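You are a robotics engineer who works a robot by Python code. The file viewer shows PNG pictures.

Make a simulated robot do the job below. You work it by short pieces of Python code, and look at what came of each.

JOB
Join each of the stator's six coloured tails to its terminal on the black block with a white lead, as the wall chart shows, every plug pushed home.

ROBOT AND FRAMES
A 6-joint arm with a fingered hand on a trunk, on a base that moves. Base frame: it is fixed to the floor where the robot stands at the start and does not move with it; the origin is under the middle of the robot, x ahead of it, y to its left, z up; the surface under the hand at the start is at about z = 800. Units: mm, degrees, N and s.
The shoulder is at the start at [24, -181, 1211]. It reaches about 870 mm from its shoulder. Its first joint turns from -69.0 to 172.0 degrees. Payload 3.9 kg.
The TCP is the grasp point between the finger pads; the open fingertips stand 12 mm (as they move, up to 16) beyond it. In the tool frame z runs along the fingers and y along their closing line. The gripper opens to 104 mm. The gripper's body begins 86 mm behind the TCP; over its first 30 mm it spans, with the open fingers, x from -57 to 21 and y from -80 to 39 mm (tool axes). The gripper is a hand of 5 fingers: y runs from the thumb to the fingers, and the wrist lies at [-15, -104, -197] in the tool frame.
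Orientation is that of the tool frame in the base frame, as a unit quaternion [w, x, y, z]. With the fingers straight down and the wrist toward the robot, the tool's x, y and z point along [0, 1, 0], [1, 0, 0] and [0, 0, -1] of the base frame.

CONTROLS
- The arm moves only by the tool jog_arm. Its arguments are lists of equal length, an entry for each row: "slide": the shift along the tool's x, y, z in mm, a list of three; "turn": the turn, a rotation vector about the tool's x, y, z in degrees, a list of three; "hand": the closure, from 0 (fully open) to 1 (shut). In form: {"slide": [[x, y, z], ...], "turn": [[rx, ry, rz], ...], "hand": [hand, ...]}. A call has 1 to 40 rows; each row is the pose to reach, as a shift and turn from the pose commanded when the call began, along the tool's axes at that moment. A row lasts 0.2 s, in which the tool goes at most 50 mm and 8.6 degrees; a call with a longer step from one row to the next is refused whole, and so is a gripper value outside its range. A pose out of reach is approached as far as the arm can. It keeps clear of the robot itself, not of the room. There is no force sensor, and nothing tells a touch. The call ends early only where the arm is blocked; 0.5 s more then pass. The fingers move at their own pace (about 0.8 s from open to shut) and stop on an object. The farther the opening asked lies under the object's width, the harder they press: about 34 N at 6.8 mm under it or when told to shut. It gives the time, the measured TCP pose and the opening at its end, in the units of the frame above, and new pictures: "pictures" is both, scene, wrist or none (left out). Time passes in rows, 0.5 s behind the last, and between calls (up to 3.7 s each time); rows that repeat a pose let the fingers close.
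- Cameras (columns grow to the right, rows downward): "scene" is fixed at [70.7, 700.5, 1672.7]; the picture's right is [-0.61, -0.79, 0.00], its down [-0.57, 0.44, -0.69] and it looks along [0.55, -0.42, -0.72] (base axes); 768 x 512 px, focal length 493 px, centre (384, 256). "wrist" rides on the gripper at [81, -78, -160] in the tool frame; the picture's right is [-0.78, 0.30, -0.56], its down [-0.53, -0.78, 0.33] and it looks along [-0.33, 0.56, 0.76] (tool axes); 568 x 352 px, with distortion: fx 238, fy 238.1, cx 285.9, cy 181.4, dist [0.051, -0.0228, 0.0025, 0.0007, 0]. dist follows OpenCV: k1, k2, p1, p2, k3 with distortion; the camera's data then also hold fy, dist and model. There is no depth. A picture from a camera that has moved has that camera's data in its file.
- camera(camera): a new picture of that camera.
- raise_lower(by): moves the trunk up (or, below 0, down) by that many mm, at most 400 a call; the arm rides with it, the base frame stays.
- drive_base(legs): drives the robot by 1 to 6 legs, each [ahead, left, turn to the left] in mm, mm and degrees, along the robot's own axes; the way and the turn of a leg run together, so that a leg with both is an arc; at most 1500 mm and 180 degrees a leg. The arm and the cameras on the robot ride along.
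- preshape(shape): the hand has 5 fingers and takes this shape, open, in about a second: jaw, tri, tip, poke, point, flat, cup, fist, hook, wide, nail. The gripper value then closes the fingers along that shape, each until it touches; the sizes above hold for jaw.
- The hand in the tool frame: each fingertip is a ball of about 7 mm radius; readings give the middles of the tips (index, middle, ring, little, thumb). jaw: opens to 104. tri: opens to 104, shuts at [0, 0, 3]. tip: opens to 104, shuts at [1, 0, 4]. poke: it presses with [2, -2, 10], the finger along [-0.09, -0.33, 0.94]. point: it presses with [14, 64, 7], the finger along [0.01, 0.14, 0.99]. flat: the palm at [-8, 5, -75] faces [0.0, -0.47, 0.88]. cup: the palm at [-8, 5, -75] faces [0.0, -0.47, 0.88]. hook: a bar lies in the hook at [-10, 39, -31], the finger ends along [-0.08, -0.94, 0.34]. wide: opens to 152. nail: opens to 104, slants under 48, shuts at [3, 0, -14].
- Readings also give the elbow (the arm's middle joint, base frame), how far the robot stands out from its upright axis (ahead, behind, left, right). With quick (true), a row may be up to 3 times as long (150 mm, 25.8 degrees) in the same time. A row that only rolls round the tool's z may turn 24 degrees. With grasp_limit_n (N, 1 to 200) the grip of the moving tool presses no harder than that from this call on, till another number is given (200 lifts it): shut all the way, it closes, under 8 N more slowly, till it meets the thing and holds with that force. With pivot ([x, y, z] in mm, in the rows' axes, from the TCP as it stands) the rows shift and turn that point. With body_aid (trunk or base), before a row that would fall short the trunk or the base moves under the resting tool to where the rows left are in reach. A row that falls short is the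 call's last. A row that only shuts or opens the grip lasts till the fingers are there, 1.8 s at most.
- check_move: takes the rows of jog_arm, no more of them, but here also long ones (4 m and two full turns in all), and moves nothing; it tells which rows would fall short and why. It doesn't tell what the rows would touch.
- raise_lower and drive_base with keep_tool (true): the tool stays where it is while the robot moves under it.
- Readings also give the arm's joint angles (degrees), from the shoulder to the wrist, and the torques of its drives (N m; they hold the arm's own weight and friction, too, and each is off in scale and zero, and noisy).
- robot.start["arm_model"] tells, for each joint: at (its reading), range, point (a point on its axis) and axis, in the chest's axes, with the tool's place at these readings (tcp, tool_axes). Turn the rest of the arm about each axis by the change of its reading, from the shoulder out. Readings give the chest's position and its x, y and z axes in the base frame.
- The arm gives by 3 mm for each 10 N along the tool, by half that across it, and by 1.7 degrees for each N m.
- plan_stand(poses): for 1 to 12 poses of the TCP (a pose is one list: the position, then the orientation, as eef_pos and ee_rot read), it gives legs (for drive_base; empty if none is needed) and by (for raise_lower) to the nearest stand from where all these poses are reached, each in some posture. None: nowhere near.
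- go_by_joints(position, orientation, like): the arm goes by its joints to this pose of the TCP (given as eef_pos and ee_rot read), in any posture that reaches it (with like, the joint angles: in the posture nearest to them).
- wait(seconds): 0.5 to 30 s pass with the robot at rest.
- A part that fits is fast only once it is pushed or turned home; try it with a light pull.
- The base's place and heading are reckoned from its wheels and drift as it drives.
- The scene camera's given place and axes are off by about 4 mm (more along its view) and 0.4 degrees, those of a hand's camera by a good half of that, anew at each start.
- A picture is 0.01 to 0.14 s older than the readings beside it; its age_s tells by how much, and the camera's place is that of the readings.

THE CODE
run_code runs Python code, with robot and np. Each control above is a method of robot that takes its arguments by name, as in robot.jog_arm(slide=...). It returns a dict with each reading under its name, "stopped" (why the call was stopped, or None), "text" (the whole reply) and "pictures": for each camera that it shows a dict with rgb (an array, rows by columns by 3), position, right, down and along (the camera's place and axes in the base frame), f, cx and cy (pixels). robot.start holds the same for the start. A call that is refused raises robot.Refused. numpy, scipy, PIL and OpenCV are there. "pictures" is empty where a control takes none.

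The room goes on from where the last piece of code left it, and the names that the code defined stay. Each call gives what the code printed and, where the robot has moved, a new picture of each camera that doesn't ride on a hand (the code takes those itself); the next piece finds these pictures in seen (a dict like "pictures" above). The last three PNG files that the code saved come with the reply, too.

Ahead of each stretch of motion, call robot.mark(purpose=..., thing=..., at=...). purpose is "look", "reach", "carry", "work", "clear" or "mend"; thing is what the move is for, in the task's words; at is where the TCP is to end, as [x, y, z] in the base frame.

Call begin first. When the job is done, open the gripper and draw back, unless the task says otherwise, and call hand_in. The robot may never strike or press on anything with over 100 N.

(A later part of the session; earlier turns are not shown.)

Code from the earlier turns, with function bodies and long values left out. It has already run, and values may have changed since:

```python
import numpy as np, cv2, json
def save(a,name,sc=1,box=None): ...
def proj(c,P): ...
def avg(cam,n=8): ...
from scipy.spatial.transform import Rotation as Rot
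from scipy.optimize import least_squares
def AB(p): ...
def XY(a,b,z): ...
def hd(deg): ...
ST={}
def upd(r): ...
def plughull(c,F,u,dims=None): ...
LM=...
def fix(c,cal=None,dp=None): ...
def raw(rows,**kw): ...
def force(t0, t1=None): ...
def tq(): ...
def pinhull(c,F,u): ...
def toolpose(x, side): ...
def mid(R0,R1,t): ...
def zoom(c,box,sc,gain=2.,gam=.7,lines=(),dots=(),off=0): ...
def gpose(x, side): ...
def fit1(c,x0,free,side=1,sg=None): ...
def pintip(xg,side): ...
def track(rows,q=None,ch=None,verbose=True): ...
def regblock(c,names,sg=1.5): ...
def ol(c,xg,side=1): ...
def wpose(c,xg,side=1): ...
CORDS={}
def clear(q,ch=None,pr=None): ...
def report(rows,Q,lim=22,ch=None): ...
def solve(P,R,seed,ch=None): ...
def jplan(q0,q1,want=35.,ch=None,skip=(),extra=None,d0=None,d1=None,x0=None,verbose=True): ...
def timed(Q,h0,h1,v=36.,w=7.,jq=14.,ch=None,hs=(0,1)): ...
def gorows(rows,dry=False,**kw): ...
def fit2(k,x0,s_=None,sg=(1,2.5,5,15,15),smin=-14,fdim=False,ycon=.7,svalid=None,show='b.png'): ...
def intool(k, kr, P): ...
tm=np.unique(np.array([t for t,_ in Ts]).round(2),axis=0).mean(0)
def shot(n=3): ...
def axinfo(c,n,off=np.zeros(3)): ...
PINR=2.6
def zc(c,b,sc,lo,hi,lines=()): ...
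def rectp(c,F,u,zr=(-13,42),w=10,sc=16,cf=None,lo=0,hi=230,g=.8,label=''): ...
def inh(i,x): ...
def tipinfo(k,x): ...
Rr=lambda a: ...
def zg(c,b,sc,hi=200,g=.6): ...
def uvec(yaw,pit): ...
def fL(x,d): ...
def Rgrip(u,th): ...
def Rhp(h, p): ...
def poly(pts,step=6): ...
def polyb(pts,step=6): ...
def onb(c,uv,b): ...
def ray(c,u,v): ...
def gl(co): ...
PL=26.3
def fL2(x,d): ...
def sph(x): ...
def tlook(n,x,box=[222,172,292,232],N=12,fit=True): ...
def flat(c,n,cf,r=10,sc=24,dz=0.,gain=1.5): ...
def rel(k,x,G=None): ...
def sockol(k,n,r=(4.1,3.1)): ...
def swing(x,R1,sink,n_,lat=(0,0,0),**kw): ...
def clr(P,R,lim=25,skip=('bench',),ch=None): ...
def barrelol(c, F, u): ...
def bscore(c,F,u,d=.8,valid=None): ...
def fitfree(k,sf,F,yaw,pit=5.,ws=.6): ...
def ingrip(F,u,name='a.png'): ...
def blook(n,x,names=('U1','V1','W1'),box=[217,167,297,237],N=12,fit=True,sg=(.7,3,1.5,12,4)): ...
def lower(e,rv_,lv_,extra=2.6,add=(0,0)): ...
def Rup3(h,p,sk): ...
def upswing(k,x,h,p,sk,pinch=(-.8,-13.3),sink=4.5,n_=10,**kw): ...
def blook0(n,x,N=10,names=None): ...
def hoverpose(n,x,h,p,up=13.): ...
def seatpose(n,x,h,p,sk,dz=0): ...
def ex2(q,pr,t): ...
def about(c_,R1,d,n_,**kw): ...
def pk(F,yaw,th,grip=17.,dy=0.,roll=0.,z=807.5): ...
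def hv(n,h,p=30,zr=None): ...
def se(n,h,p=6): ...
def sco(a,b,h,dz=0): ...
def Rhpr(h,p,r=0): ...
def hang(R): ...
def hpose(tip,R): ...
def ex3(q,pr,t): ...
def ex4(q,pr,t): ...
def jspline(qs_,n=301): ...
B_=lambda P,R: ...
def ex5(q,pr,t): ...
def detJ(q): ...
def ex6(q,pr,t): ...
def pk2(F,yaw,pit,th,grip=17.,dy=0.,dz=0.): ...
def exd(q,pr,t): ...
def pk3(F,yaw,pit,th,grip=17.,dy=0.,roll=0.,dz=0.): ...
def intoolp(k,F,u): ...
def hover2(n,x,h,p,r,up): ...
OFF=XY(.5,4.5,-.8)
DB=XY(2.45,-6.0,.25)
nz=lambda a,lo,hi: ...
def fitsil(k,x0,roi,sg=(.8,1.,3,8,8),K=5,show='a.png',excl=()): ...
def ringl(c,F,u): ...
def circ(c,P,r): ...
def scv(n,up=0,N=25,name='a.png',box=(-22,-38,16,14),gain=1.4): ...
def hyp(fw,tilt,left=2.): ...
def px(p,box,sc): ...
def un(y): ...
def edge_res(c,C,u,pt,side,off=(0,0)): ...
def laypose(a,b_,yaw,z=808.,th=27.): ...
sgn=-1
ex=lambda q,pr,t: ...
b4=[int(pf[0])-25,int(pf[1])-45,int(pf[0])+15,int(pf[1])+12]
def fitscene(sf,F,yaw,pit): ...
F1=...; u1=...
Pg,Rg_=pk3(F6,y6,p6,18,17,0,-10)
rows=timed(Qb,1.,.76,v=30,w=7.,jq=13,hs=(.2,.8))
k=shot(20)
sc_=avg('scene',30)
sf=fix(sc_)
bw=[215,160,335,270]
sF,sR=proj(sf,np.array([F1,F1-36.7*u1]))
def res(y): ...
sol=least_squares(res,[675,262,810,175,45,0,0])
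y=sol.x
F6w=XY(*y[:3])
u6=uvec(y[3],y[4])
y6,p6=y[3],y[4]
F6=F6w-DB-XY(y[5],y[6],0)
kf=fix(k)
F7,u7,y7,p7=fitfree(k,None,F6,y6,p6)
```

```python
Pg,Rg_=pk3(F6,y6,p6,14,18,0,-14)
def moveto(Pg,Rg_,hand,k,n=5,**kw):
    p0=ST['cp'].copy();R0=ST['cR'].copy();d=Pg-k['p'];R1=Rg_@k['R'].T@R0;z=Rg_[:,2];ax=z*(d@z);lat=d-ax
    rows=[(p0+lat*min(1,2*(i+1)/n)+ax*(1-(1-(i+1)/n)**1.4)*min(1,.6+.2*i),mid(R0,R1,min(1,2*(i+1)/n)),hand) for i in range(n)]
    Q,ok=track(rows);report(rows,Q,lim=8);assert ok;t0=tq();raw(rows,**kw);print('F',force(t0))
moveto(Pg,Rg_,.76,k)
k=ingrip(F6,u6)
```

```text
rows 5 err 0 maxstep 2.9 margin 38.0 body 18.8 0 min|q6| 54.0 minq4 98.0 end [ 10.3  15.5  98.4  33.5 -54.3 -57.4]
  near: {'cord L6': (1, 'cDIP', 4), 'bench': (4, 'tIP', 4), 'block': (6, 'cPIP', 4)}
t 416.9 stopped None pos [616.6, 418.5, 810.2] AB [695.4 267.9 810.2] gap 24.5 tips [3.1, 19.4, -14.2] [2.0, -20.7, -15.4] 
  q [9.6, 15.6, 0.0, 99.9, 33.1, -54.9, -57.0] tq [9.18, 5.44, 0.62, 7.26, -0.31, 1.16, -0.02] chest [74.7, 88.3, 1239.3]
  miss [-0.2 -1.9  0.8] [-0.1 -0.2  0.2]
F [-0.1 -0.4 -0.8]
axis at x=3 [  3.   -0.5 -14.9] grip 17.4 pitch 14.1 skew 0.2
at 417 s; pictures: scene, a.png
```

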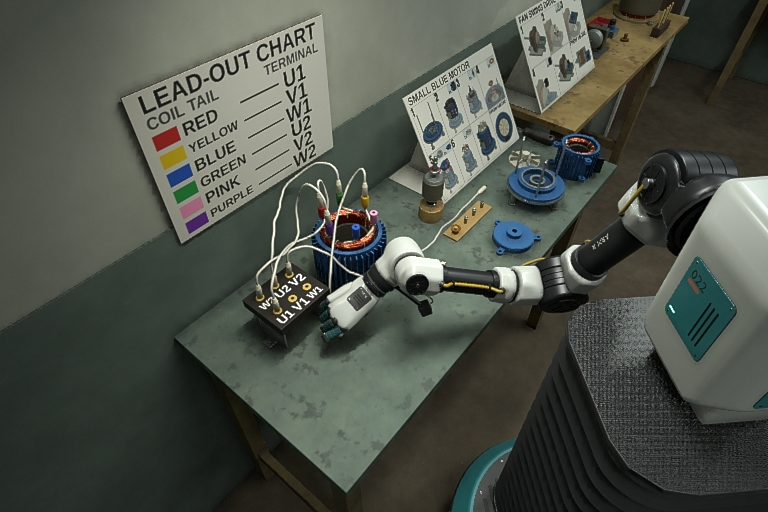

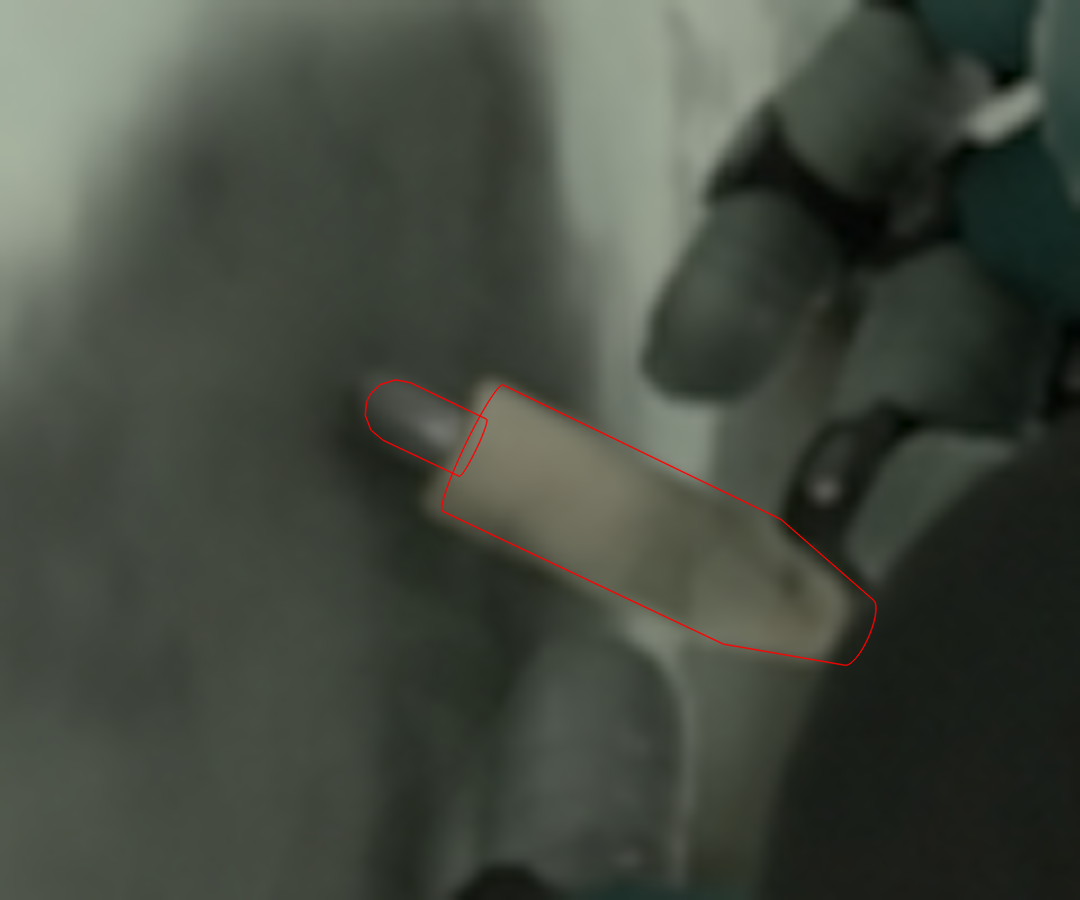

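```python
raw([(ST['cp'],None,1.)],grasp_limit_n=5)
k=ingrip(F6,u6,'b.png')
```

```text
t 418.5 stopped None pos [616.6, 418.3, 810.4] AB [695.4 267.7 810.4] gap 6.7 tips [3.0, 8.3, -12.8] [3.0, -12.5, -14.9] 
  q [9.5, 15.6, 0.0, 100.0, 33.0, -54.9, -57.0] tq [9.28, 5.79, 0.81, 6.92, -0.36, 0.93, -0.01] chest [74.7, 88.3, 1239.3]
  miss [-0.2 -2.1  1. ] [-0.1 -0.2  0.2]
axis at x=3 [  3.   -0.4 -14.7] grip 17.4 pitch 14.0 skew 0.2
at 418 s; pictures: scene, b.png
```

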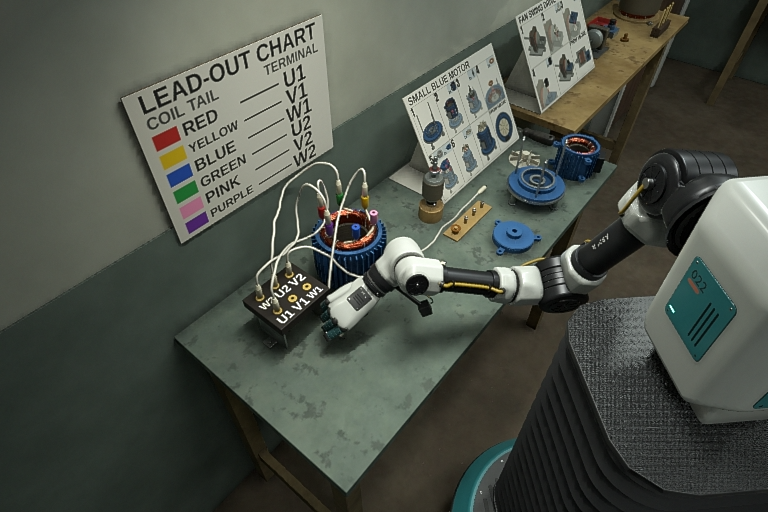

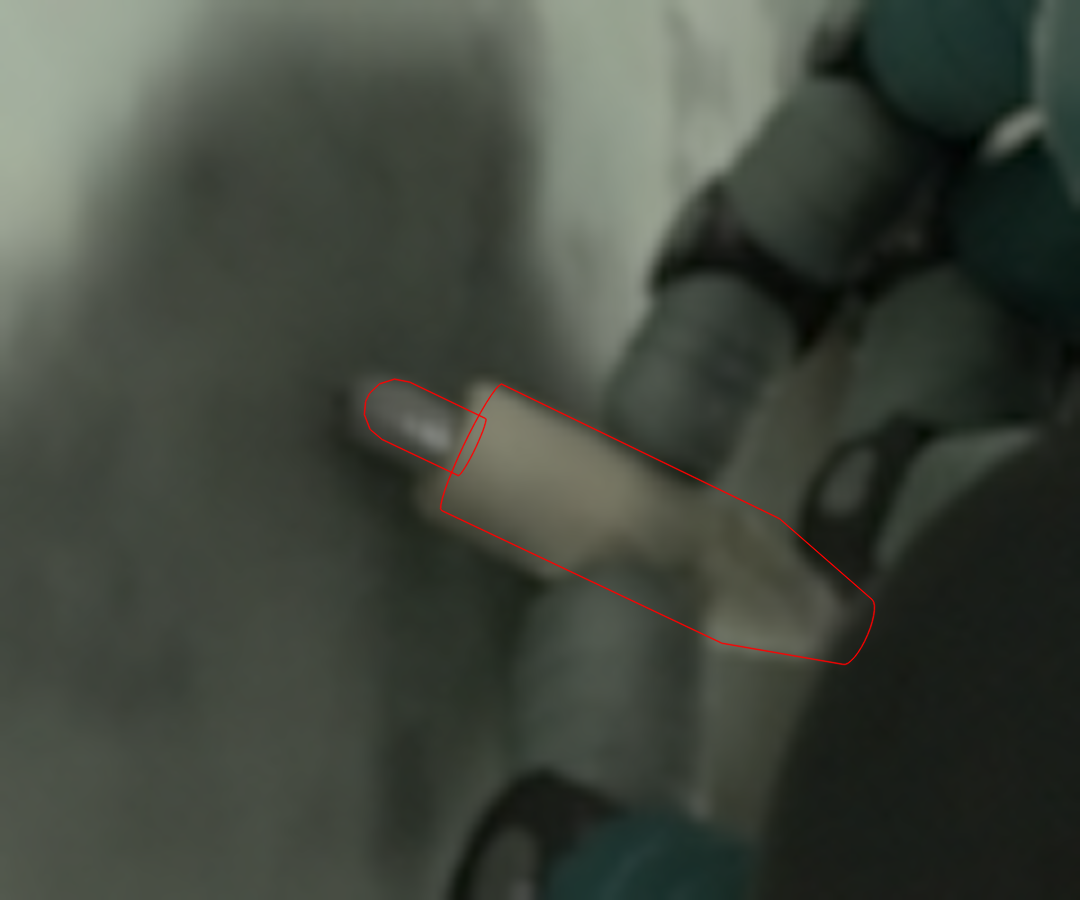

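```python
k_pick=k;CORDS.pop('L6',None)
xh=np.array([-1.3,-15.2,18.8,14.,0.])
for h in(32,35,38):
  for p in(28,32,36):
    P,R=hover2('V1',xh,h,p,-4,0);cam=P+R@tm;v_=LM['V1']-cam;P2,_=hover2('V1',xh,h,p,-4,12)
    print(h,p,round(-v_[2]/np.hypot(*v_[:2]),2),clr(P,R,lim=9),'|',clr(P2,R,lim=9))
```

```text
32 28 0.18 (45, {'plug U1': (2, 'iDIP'), 'cord L1': (4, 'cDIP')}) | (46, {'plug U1': (2, 'iDIP'), 'cord L1': (3, 'cDIP')})
32 32 0.25 (45, {'plug U1': (0, 'iDIP'), 'cord L1': (-1, 'cDIP')}) | (45, {'plug U1': (0, 'iDIP'), 'cord L1': (-2, 'cDIP')})
32 36 0.31 (45, {'plug U1': (-2, 'iDIP'), 'cord L1': (-4, 'cDIP')}) | (45, {'plug U1': (-2, 'iDIP'), 'cord L1': (-6, 'cDIP')})
35 28 0.18 (47, {'plug U1': (3, 'iDIP'), 'cord L1': (5, 'cDIP')}) | (47, {'plug U1': (3, 'iDIP'), 'cord L1': (4, 'cDIP')})
35 32 0.25 (46, {'plug U1': (2, 'iDIP'), 'cord L1': (0, 'cDIP')}) | (47, {'plug U1': (2, 'iDIP'), 'cord L1': (-1, 'cDIP')})
35 36 0.31 (46, {'plug U1': (0, 'iDIP'), 'cord L1': (-4, 'cDIP')}) | (46, {'plug U1': (0, 'iDIP'), 'cord L1': (-5, 'cDIP')})
38 28 0.18 (48, {'stator': (3, 'cam'), 'blue': (5, 'wrist'), 'plug U1': (5, 'iDIP'), 'cord L1': (6, 'cDIP')}) | (48, {'stator': (6, 'cam'), 'plug U1': (5, 'iDIP'), 'cord L1': (5, 'cDIP')})
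38 32 0.25 (47, {'stator': (5, 'cam'), 'plug U1': (3, 'iDIP'), 'cord L1': (1, 'cDIP')}) | (48, {'plug U1': (3, 'iDIP'), 'cord L1': (-1, 'cDIP')})
38 36 0.31 (46, {'plug U1': (2, 'iDIP'), 'cord L1': (-3, 'cDIP')}) | (47, {'plug U1': (2, 'iDIP'), 'cord L1': (-5, 'cDIP')})
at 418 s; pictures: none, as the robot has not moved
```

```python
Ph,Rh=hover2('V1',xh,36,30,-4,12);Ph=Ph-DB
q0=solve(ST['cp'],ST['cR'],ST['q']);q1=B_(Ph,Rh);qb=solve(Ph-hd(36)*45+[0,0,10],Rh,q1)
tipt=pintip(xh,1)
def ex2(q,pr,t):
    T=AB(pr[0]+pr[1]@tipt);d=np.linalg.norm(np.maximum(0,np.abs(T-[781,305,886])-[59,68,14]))
    return [150*max(0,.12-sgn*detJ(q)),max(0,16-d)*.7]
Qb=jplan(q0,qb,want=25,extra=ex2,d0=XY(-.5,0,.85),d1=hd(36)+[0,0,.1])
Qs=jspline([Qb[i] for i in(0,25,50,80,110,140,170,200)]+[q1])
rows=timed(Qs,1.,1.,v=26,w=6.,jq=11)
Q=gorows(rows,dry=True)
print([AB(p+R@tipt).round(0).tolist() for p,R,_ in rows])
```

```text
via [-9.  0. 15.  1. -5.  1. -7.  6. 17. -2. -4.  3.] cost 2.2
rows 13 err 0 maxstep 7.4 margin 31.0 body 19.2 0 min|q6| 55.0 minq4 90.0 end [  27.4   23.5   90.4   57.9  -60.8 -108.3]
  near: {'bench': (8, 'tIP', 0), 'block': (8, 'cDIP', 0), 'stator': (18, 'cam', 12), 'plug V2': (20, 'tIP', 12), 'plug U1': (3, 'iDIP', 12), 'cord V2': (23, 'tIP', 12), 'cord W2': (18, 'tMCP', 12), 'cord L1': (4, 'cDIP', 12), 'blue': (24, 'wrist', 12), 'plug U2': (17, 'tIP', 12), 'cord G': (21, 'tIP', 12)}
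every row is in reach
fingertips at the last pose, as now bent (base frame): [[667.0, 486.0, 938.0], [658.0, 457.0, 969.0], [660.0, 457.0, 988.0], [660.0, 458.0, 1000.0], [683.0, 471.0, 942.0]]
[[663.0, 268.0, 805.0], [658.0, 266.0, 816.0], [653.0, 264.0, 832.0], [651.0, 261.0, 849.0], [654.0, 260.0, 865.0], [659.0, 259.0, 880.0], [669.0, 260.0, 895.0], [684.0, 264.0, 909.0], [706.0, 271.0, 919.0], [728.0, 284.0, 922.0], [747.0, 296.0, 918.0], [758.0, 305.0, 914.0], [761.0, 308.0, 913.0]]
at 418 s; pictures: scene
```

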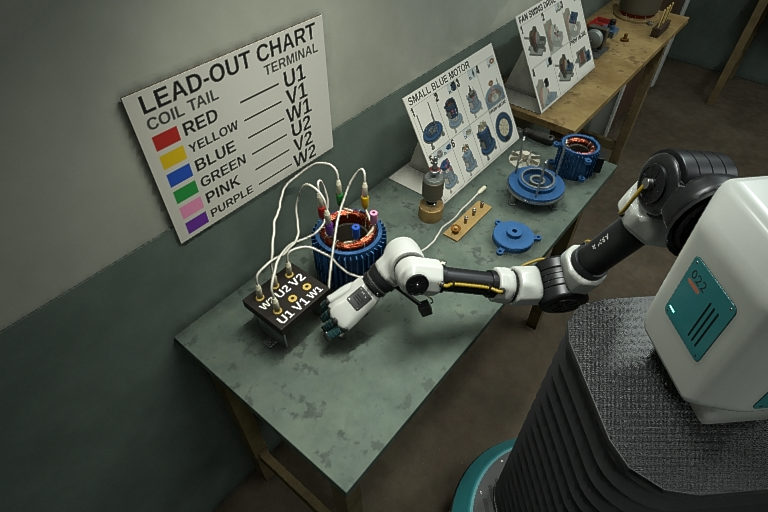

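```python
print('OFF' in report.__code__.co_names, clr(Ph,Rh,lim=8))
robot.mark(purpose='carry',thing='free plug of the yellow lead to terminal V1',at=Ph.tolist())
gorows([(ST['cp'].copy(),ST['cR'].copy(),1.)]+rows,grasp_limit_n=15)
k=shot(24);d=regblock(k,['V1','W1','V2'],sg=6);k['kr']=fix(k,dp=np.r_[d,0,0,0]);k['Gs']=intool(k,k['kr'],LM['V1']);axinfo(k,'V1',k['Gs']-LM['V1']);rel(k,xh)
bz=[215,165,325,250]
save(np.hstack([zoom(k,bz,8,gain=1.6),zoom(k,bz,8,gain=1.6,lines=ol(k,xh,1)+sockol(k,'V1'))]),'a.png');save(zoom(k,[0,0,568,352],3,gain=1.3),'b.png')
```

```text
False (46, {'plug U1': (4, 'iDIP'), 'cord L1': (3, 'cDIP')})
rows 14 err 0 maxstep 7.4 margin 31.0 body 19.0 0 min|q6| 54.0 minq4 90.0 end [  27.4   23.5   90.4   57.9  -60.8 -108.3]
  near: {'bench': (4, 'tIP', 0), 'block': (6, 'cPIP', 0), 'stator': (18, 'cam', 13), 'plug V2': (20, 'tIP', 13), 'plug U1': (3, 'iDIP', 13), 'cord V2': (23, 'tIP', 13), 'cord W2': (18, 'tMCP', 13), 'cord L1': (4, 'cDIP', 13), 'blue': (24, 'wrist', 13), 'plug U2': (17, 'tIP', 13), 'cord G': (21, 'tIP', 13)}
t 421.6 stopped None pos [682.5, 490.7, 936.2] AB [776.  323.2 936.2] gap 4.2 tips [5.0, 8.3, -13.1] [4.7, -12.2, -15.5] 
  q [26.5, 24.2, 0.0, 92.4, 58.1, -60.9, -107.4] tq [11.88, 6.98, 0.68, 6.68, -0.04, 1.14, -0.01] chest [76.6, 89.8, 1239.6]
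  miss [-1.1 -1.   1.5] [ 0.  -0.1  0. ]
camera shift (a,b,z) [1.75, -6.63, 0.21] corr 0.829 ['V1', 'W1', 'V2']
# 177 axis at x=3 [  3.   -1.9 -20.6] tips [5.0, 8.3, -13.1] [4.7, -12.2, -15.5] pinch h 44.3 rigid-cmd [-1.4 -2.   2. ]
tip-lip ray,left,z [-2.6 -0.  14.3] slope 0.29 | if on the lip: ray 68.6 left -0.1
at 422 s; pictures: scene, a.png, b.png
```

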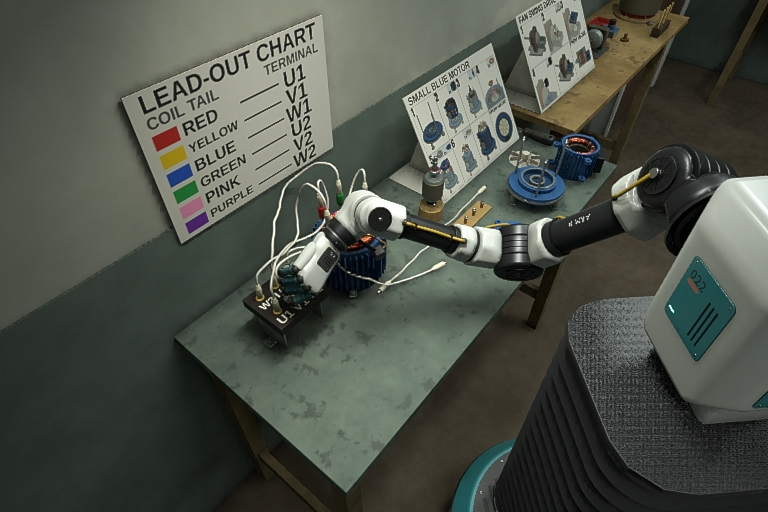

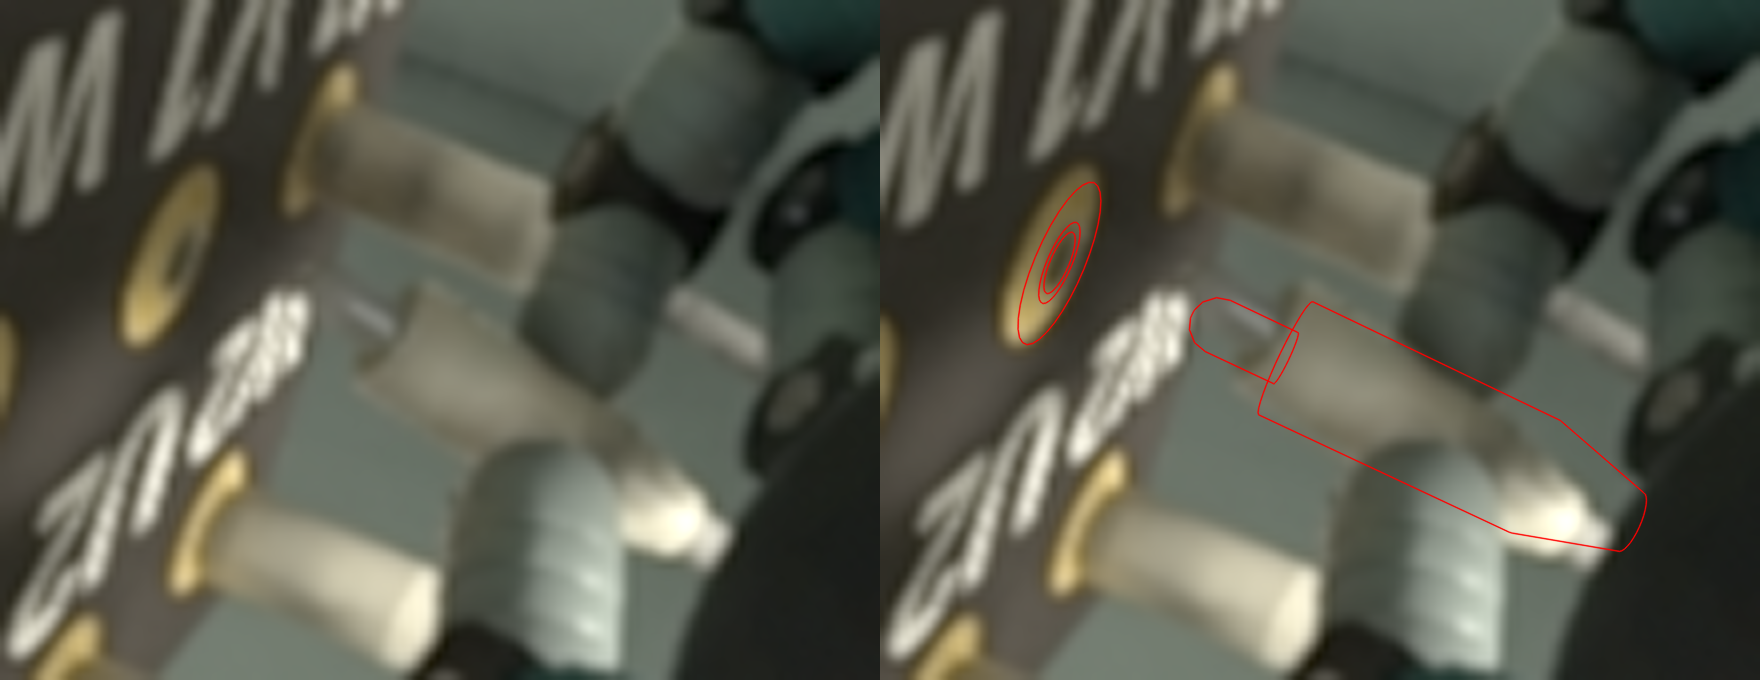

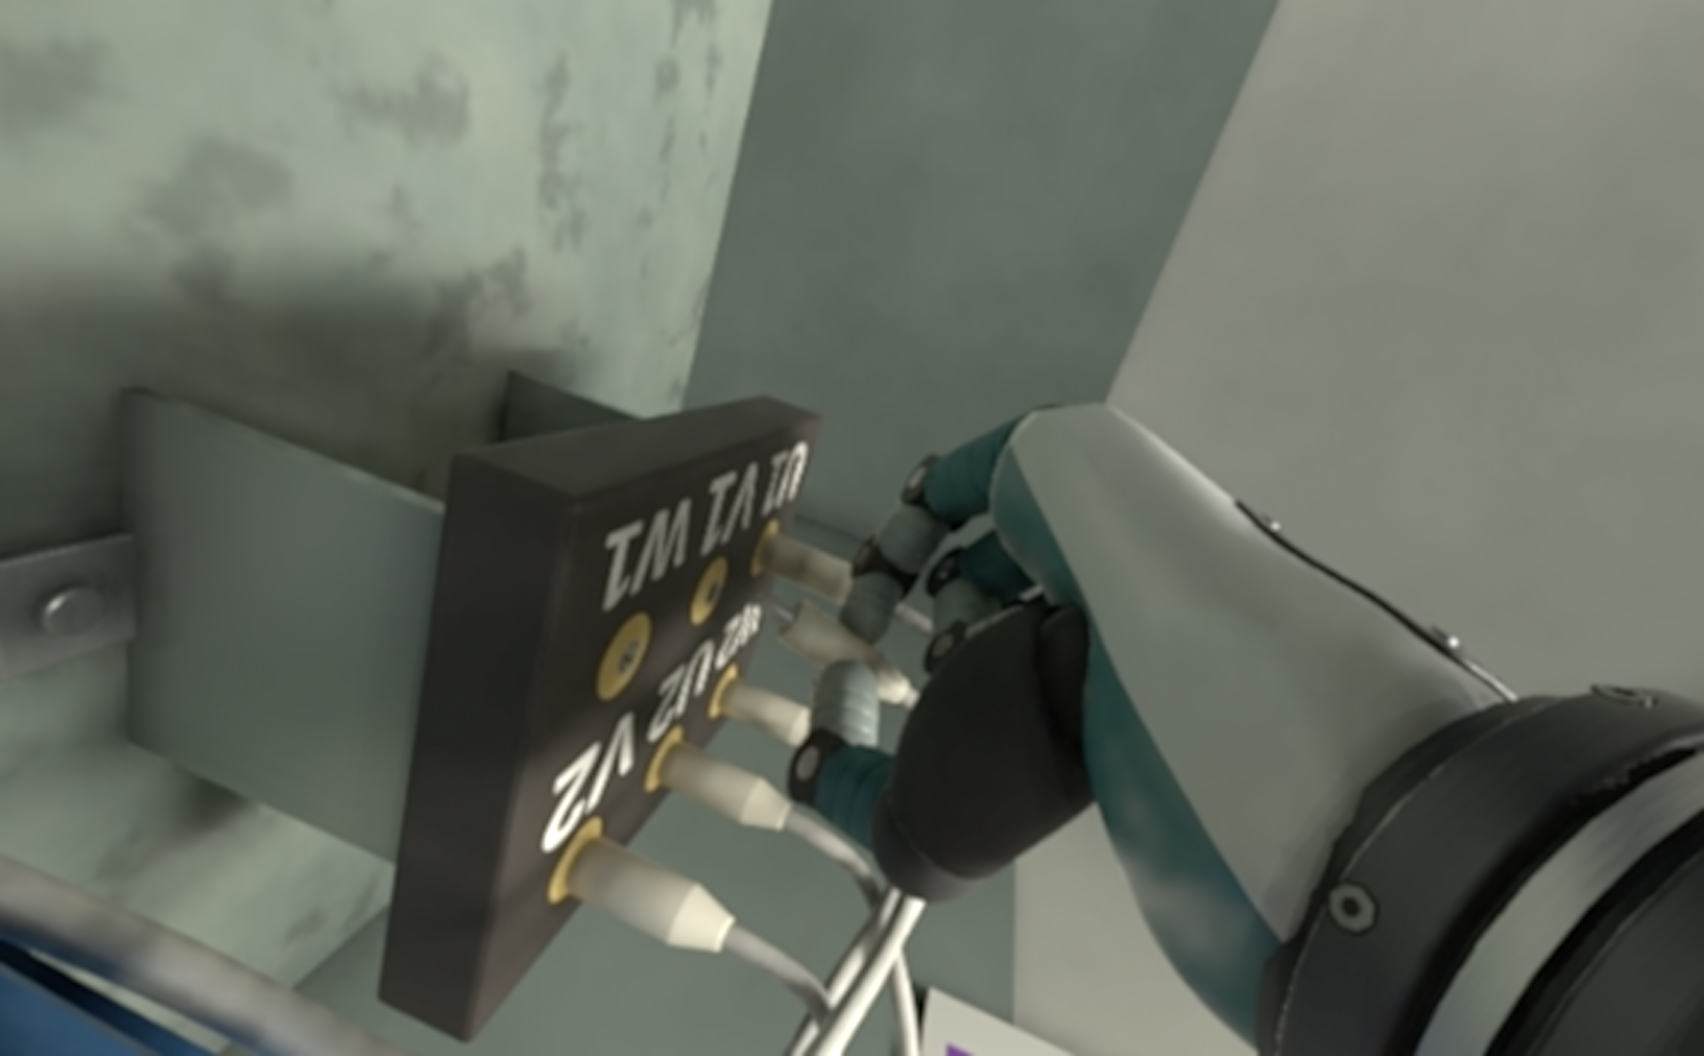

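```python
ims=[]
for p_ in(-20,-8,4):
    x1,s1_=fit1(k,[-1.6,-14.5,20,p_,0],[0,2,4],sg=np.array([1.5,1,3,8,8]));x2,s2_=fit1(k,x1,[0,2,3,4],sg=np.array([1.5,1,3,12,8]));print(x1.round(1),round(s1_,1),x2.round(1),round(s2_,1))
    F_,u_=wpose(k,x1);ims.append(zoom(k,[245,185,315,242],9,gain=1.8,lines=ol(k,x1,1)+[ringl(fix(k),F_+u_*PL,u_)]))
save(np.hstack(ims),'a.png')
sc_=avg('scene',16);uv=proj(fix(sc_),LM['V1'])[0];b2=[int(uv[0])-50,int(uv[1])-150,int(uv[0])+110,int(uv[1])+30];save(zoom(sc_,b2,6,gain=1.1,gam=.9),'b.png')
```

```text
[ -1.9 -14.5  26.1 -20.   -0.2] 39.9 [ -1.7 -14.5  26.6 -20.2  -0.6] 42.0
[ -1.2 -14.5  20.3  -8.    4.4] 43.1 [ -0.9 -14.5  21.2  -1.4  10.1] 44.0
[ -2.7 -14.5  20.2   4.    0.9] 49.1 [ -2.8 -14.5  20.4  -0.   -0.9] 50.1
at 422 s; pictures: a.png, b.png
```

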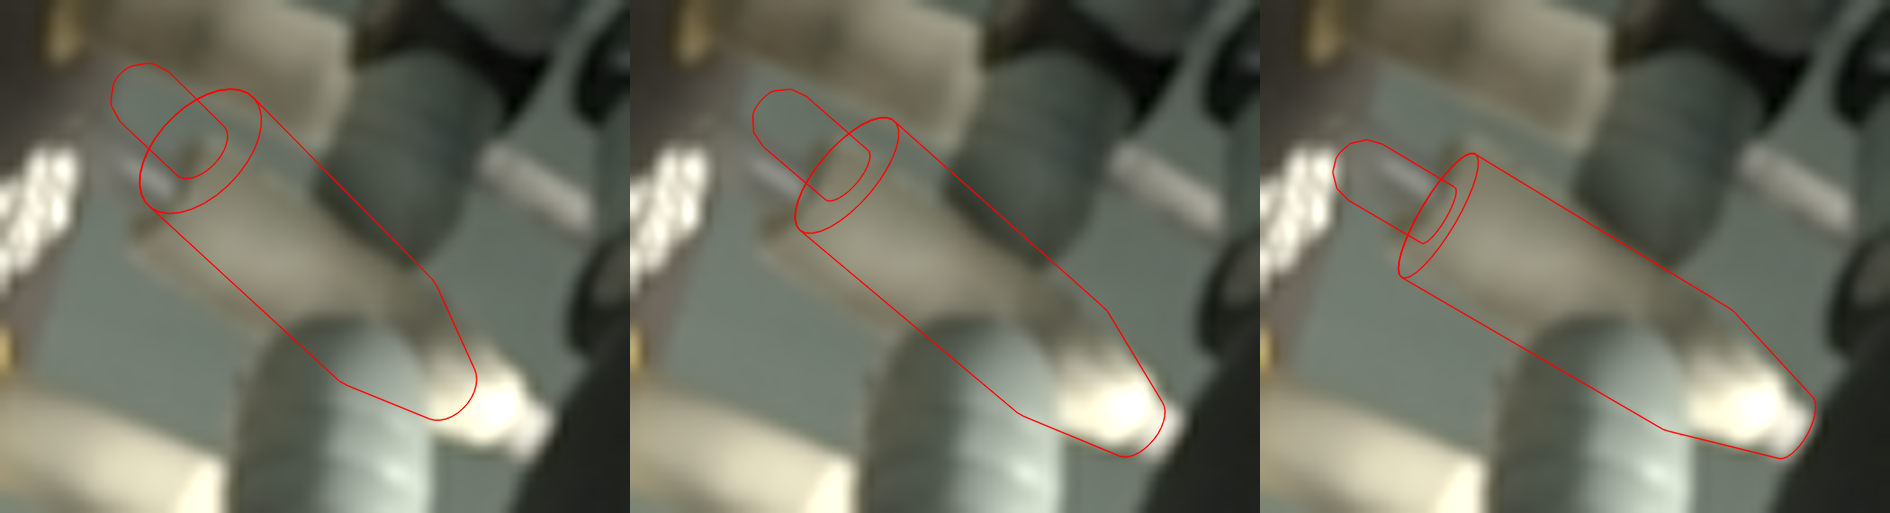

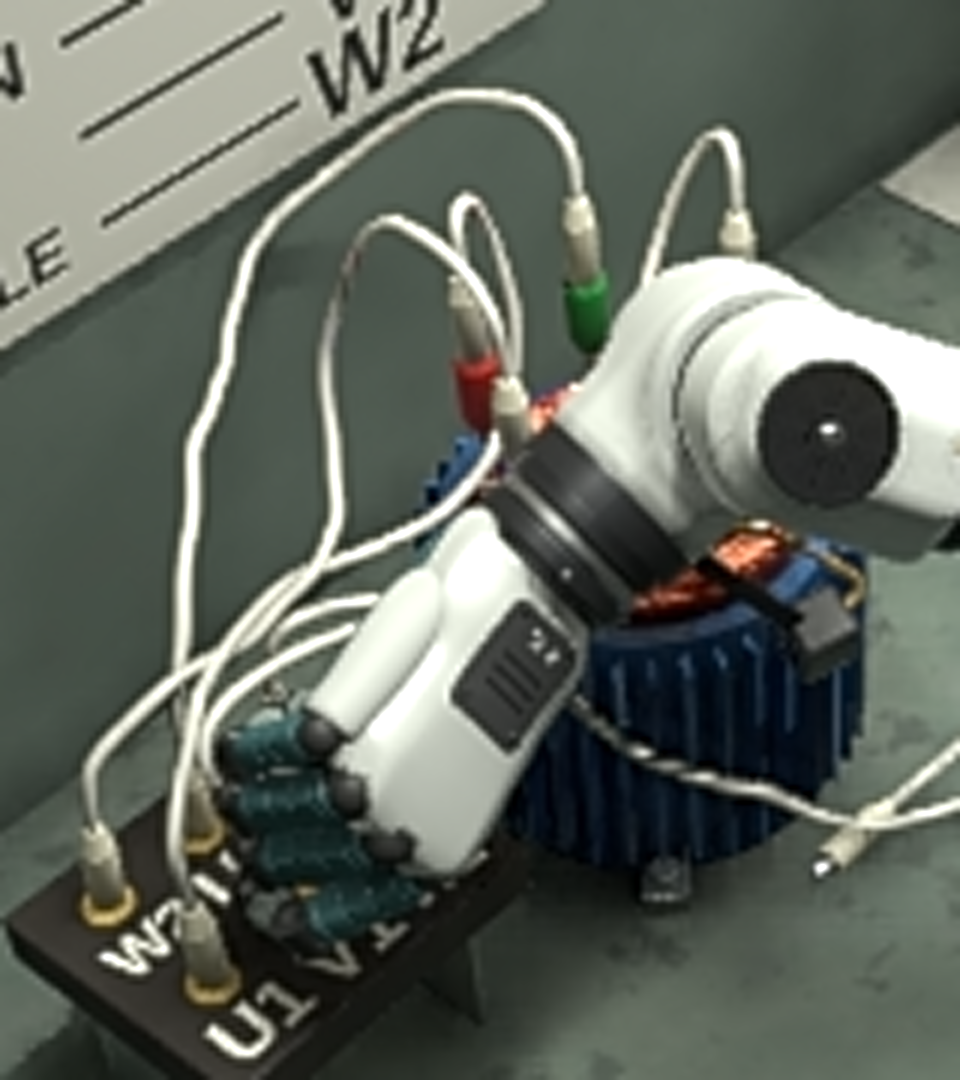

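```python
k=shot(40);d=regblock(k,['V1','W1','V2','U2','W2'],sg=6);k['kr']=fix(k,dp=np.r_[d,0,0,0]);k['Gs']=intool(k,k['kr'],LM['V1'])
bz=[245,185,315,242]
save(zoom(k,bz,24,gain=2.6,gam=1.1,off=30),'a.png')
for p_ in(-12,-4):
    y=fit2(k,[-1.8,-14.5,22,p_,-4],show='b.png')
```

```text
camera shift (a,b,z) [1.96, -6.52, 0.22] corr 0.865 ['V1', 'W1', 'V2', 'U2', 'W2']
fit [-1.65, -13.43, 21.55, -6.38, -4.36, -0.0, 0.0, -0.0, 5.75, 9.6, 2.6] sd [0.6, 1.5, 0.8, 3.4, 2.0] cost 40.2 tip [ 33.9  -4.  -16.9]
fit [-1.57, -14.71, 21.49, -4.44, -5.87, -0.0, -0.0, -0.0, 5.75, 9.6, 2.6] sd [0.6, 1.5, 0.9, 3.5, 2.1] cost 48.4 tip [ 33.8  -4.7 -17.1]
at 422 s; pictures: a.png, b.png
```

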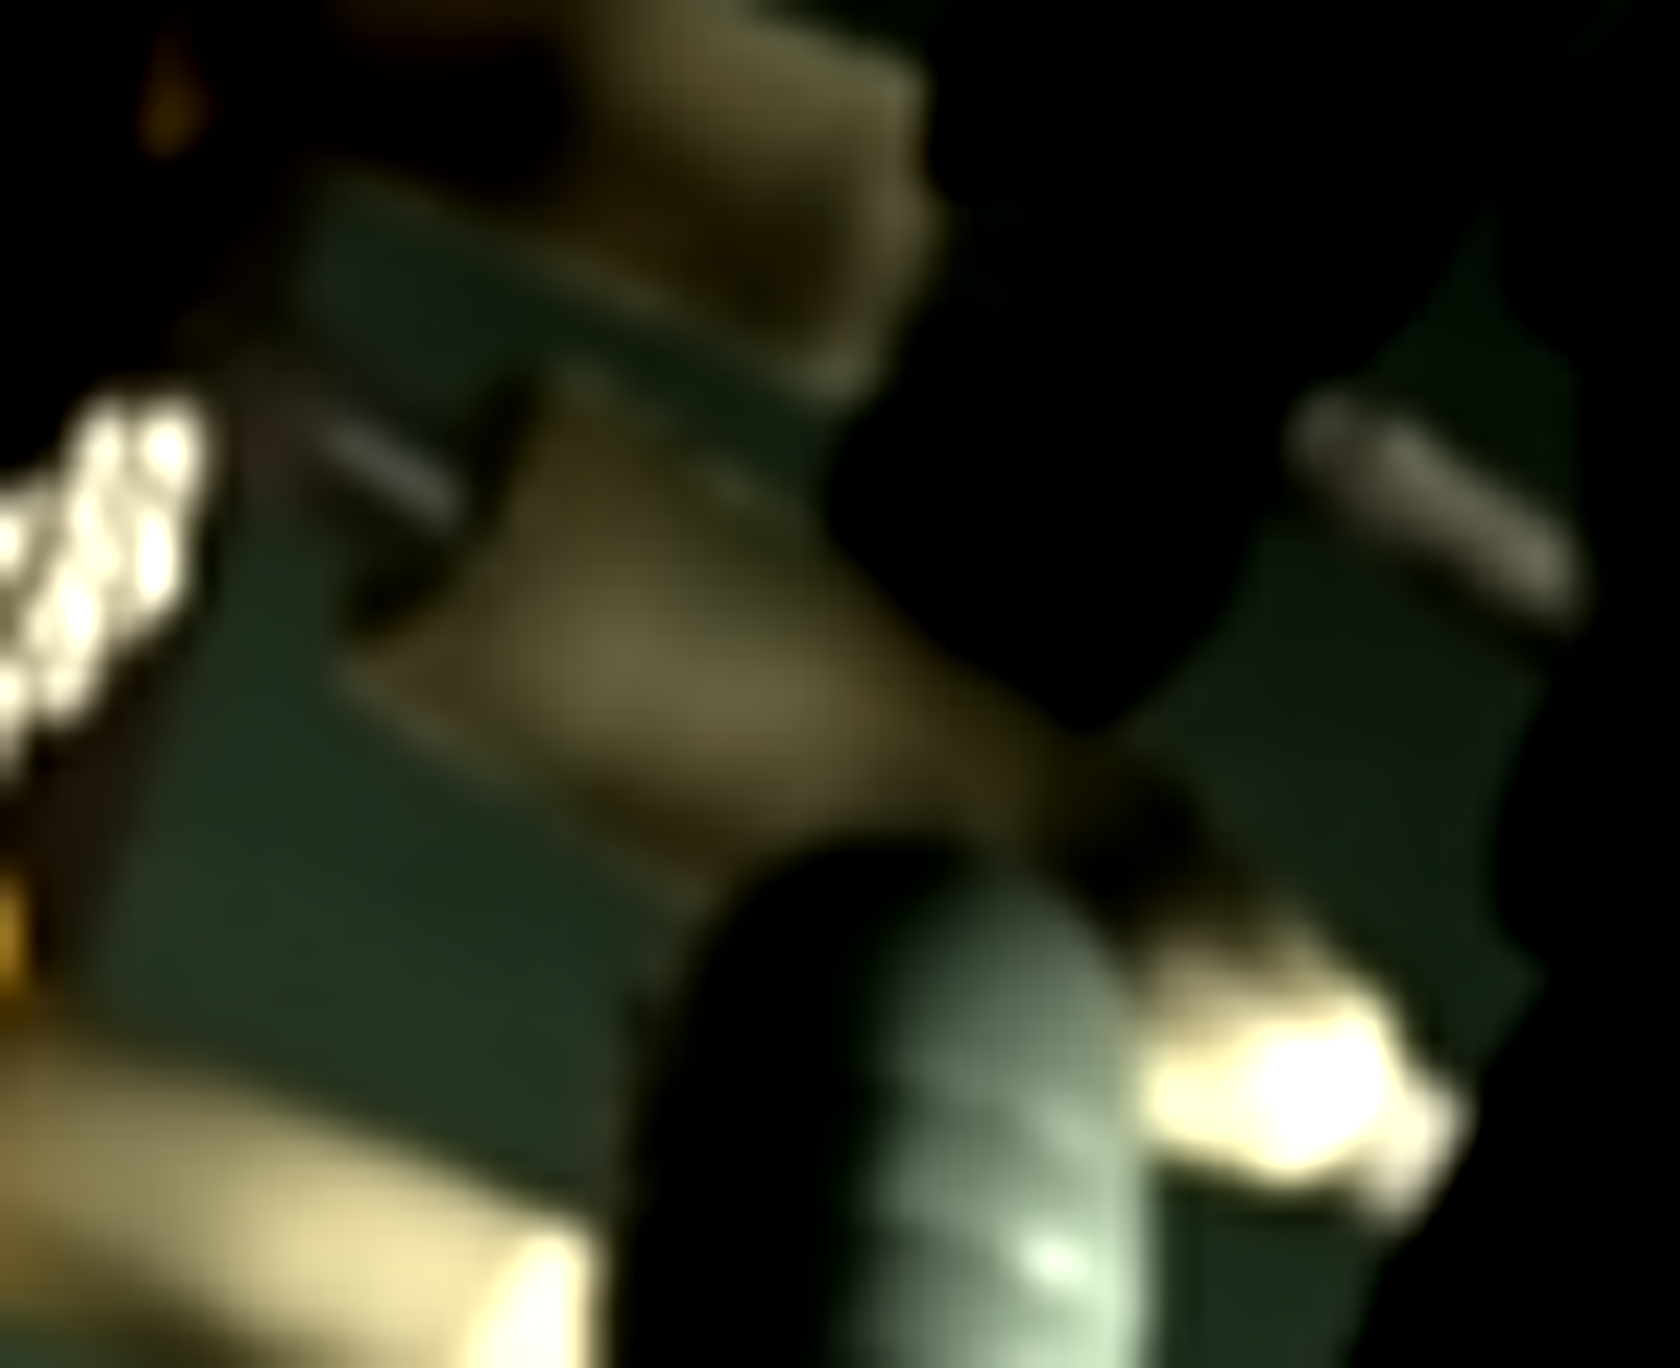

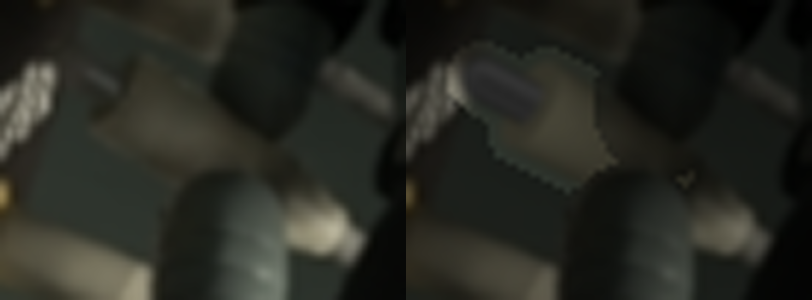

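```python
xh=np.array([-1.6,-14.2,21.5,-5.3,-5.]);rv_,lv_,e=rel(k,xh);print(OFF)
for h in(34,38,42):
  for p in(18,24,30):
    for r in(-4,-12,-20):
        R=Rhpr(h,p,r);P=LM['V1']+[0,0,PINR]-R@sph(xh)-DB;cam=P+R@tm+DB;v_=LM['V1']-cam;u=R@toolpose(gpose(xh,1),1)[1]
        print(h,p,r,'slope',round(-v_[2]/np.hypot(*v_[:2]),2),'tilt',round(np.degrees(np.arccos(-u[2]))),clr(P,R,lim=7))
print(clear(ST['q'],None,(k['p'],k['R']))['plug U1'],AB(k['Gs']-LM['V1']))
```

```text
tip-lip ray,left,z [-11.2   1.1  15.6] slope 0.29 | if on the lip: ray 65.1 left 1.6
[-0.5  4.5 -0.8]
34 18 -4 slope 0.03 tilt 25 (38, {'blue': (5, 'wrist'), 'plug U1': (-1, 'itip'), 'cord L1': (6, 'itip')})
34 18 -12 slope 0.09 tilt 29 (43, {'plug U1': (-2, 'itip')})
34 18 -20 slope 0.16 tilt 34 (41, {'stator': (6, 'cam'), 'plug U1': (-2, 'itip')})
34 24 -4 slope 0.12 tilt 31 (44, {'plug U1': (-2, 'itip'), 'cord L1': (2, 'cDIP')})
34 24 -12 slope 0.18 tilt 34 (43, {'plug U1': (-4, 'itip'), 'cord L1': (4, 'cDIP')})
34 24 -20 slope 0.25 tilt 38 (41, {'plug U1': (-3, 'itip'), 'cord L1': (7, 'cDIP')})
34 30 -4 slope 0.22 tilt 36 (44, {'plug U1': (-4, 'itip'), 'cord L1': (-5, 'cDIP')})
34 30 -12 slope 0.28 tilt 39 (42, {'plug U1': (-5, 'itip'), 'cord L1': (-1, 'cDIP')})
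34 30 -20 slope 0.35 tilt 43 (41, {'plug U1': (-5, 'itip'), 'cord L1': (2, 'cDIP')})
38 18 -4 slope 0.03 tilt 25 (40, {'stator': (6, 'cam'), 'blue': (-6, 'wrist'), 'plug U1': (0, 'itip'), 'cord L1': (7, 'itip')})
38 18 -12 slope 0.09 tilt 29 (45, {'stator': (-1, 'cam'), 'blue': (5, 'wrist'), 'plug U1': (0, 'itip')})
38 18 -20 slope 0.16 tilt 34 (42, {'stator': (-6, 'cam'), 'plug U1': (0, 'itip')})
38 24 -4 slope 0.12 tilt 31 (46, {'stator': (6, 'cam'), 'blue': (-1, 'wrist'), 'plug U1': (-2, 'itip'), 'cord L1': (3, 'cDIP')})
38 24 -12 slope 0.18 tilt 34 (45, {'stator': (-2, 'cam'), 'plug U1': (-3, 'itip'), 'cord L1': (6, 'cDIP')})
38 24 -20 slope 0.25 tilt 38 (43, {'stator': (-3, 'cam'), 'plug U1': (-2, 'itip')})
38 30 -4 slope 0.22 tilt 36 (45, {'stator': (5, 'cam'), 'plug U1': (-4, 'itip'), 'cord L1': (-4, 'cDIP')})
38 30 -12 slope 0.28 tilt 39 (44, {'stator': (3, 'cam'), 'plug U1': (-5, 'itip'), 'cord L1': (0, 'cDIP')})
38 30 -20 slope 0.35 tilt 43 (42, {'plug U1': (-3, 'itip'), 'cord L1': (4, 'cDIP')})
42 18 -4 slope 0.03 tilt 25 (43, {'stator': (-6, 'cam'), 'blue': (-16, 'wrist'), 'plug U1': (1, 'itip')})
42 18 -12 slope 0.09 tilt 29 (41, {'stator': (-13, 'cam'), 'blue': (-4, 'wrist'), 'plug U1': (1, 'itip'), 'cord V2': (6, 'cam')})
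42 18 -20 slope 0.16 tilt 34 (38, {'stator': (-19, 'cam'), 'blue': (4, 'cam'), 'plug U1': (2, 'itip'), 'cord V2': (3, 'cam')})
42 24 -4 slope 0.12 tilt 31 (48, {'stator': (-7, 'cam'), 'blue': (-7, 'wrist'), 'plug U1': (-1, 'itip'), 'cord L1': (5, 'cDIP')})
42 24 -12 slope 0.18 tilt 34 (46, {'stator': (-14, 'cam'), 'blue': (6, 'cam'), 'plug U1': (-1, 'itip')})
42 24 -20 slope 0.25 tilt 38 (42, {'stator': (-10, 'cam'), 'blue': (-1, 'cam'), 'plug U1': (0, 'itip')})
42 30 -4 slope 0.22 tilt 36 (47, {'stator': (-6, 'cam'), 'blue': (6, 'wrist'), 'plug U1': (-4, 'itip'), 'cord L1': (-3, 'cDIP')})
42 30 -12 slope 0.28 tilt 39 (45, {'stator': (-5, 'cam'), 'blue': (3, 'cam'), 'plug U1': (-3, 'itip'), 'cord L1': (2, 'cDIP')})
42 30 -20 slope 0.35 tilt 43 (41, {'stator': (-3, 'cam'), 'blue': (-4, 'cam'), 'plug U1': (-2, 'itip'), 'cord L1': (6, 'cDIP')})
(5.157370972676006, 'iDIP') [-2.   6.5 -0.2]
at 422 s; pictures: none, as the robot has not moved
```

```python
k_a=k
r=upd(robot.wait(seconds=1.0));k=shot(40);k['kr']=fix(k,dp=np.r_[d,0,0,0]);k['Gs']=intool(k,k['kr'],LM['V1'])
A,B=[zoom(c,bz,10,gain=1.9) for c in(k_a,k)]
save(np.hstack([A,B,np.clip(128+3*(B.astype(int)-A),0,255).astype(np.uint8)[:, :500]]),'a.png');print(k['tips'])
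```

```text
[[5.0, 8.3, -13.1], [-8.5, -2.1, -59.0], [-25.1, -4.2, -65.8], [-36.9, -4.9, -69.6], [4.7, -12.2, -15.5]]
at 423 s; pictures: scene, a.png
```

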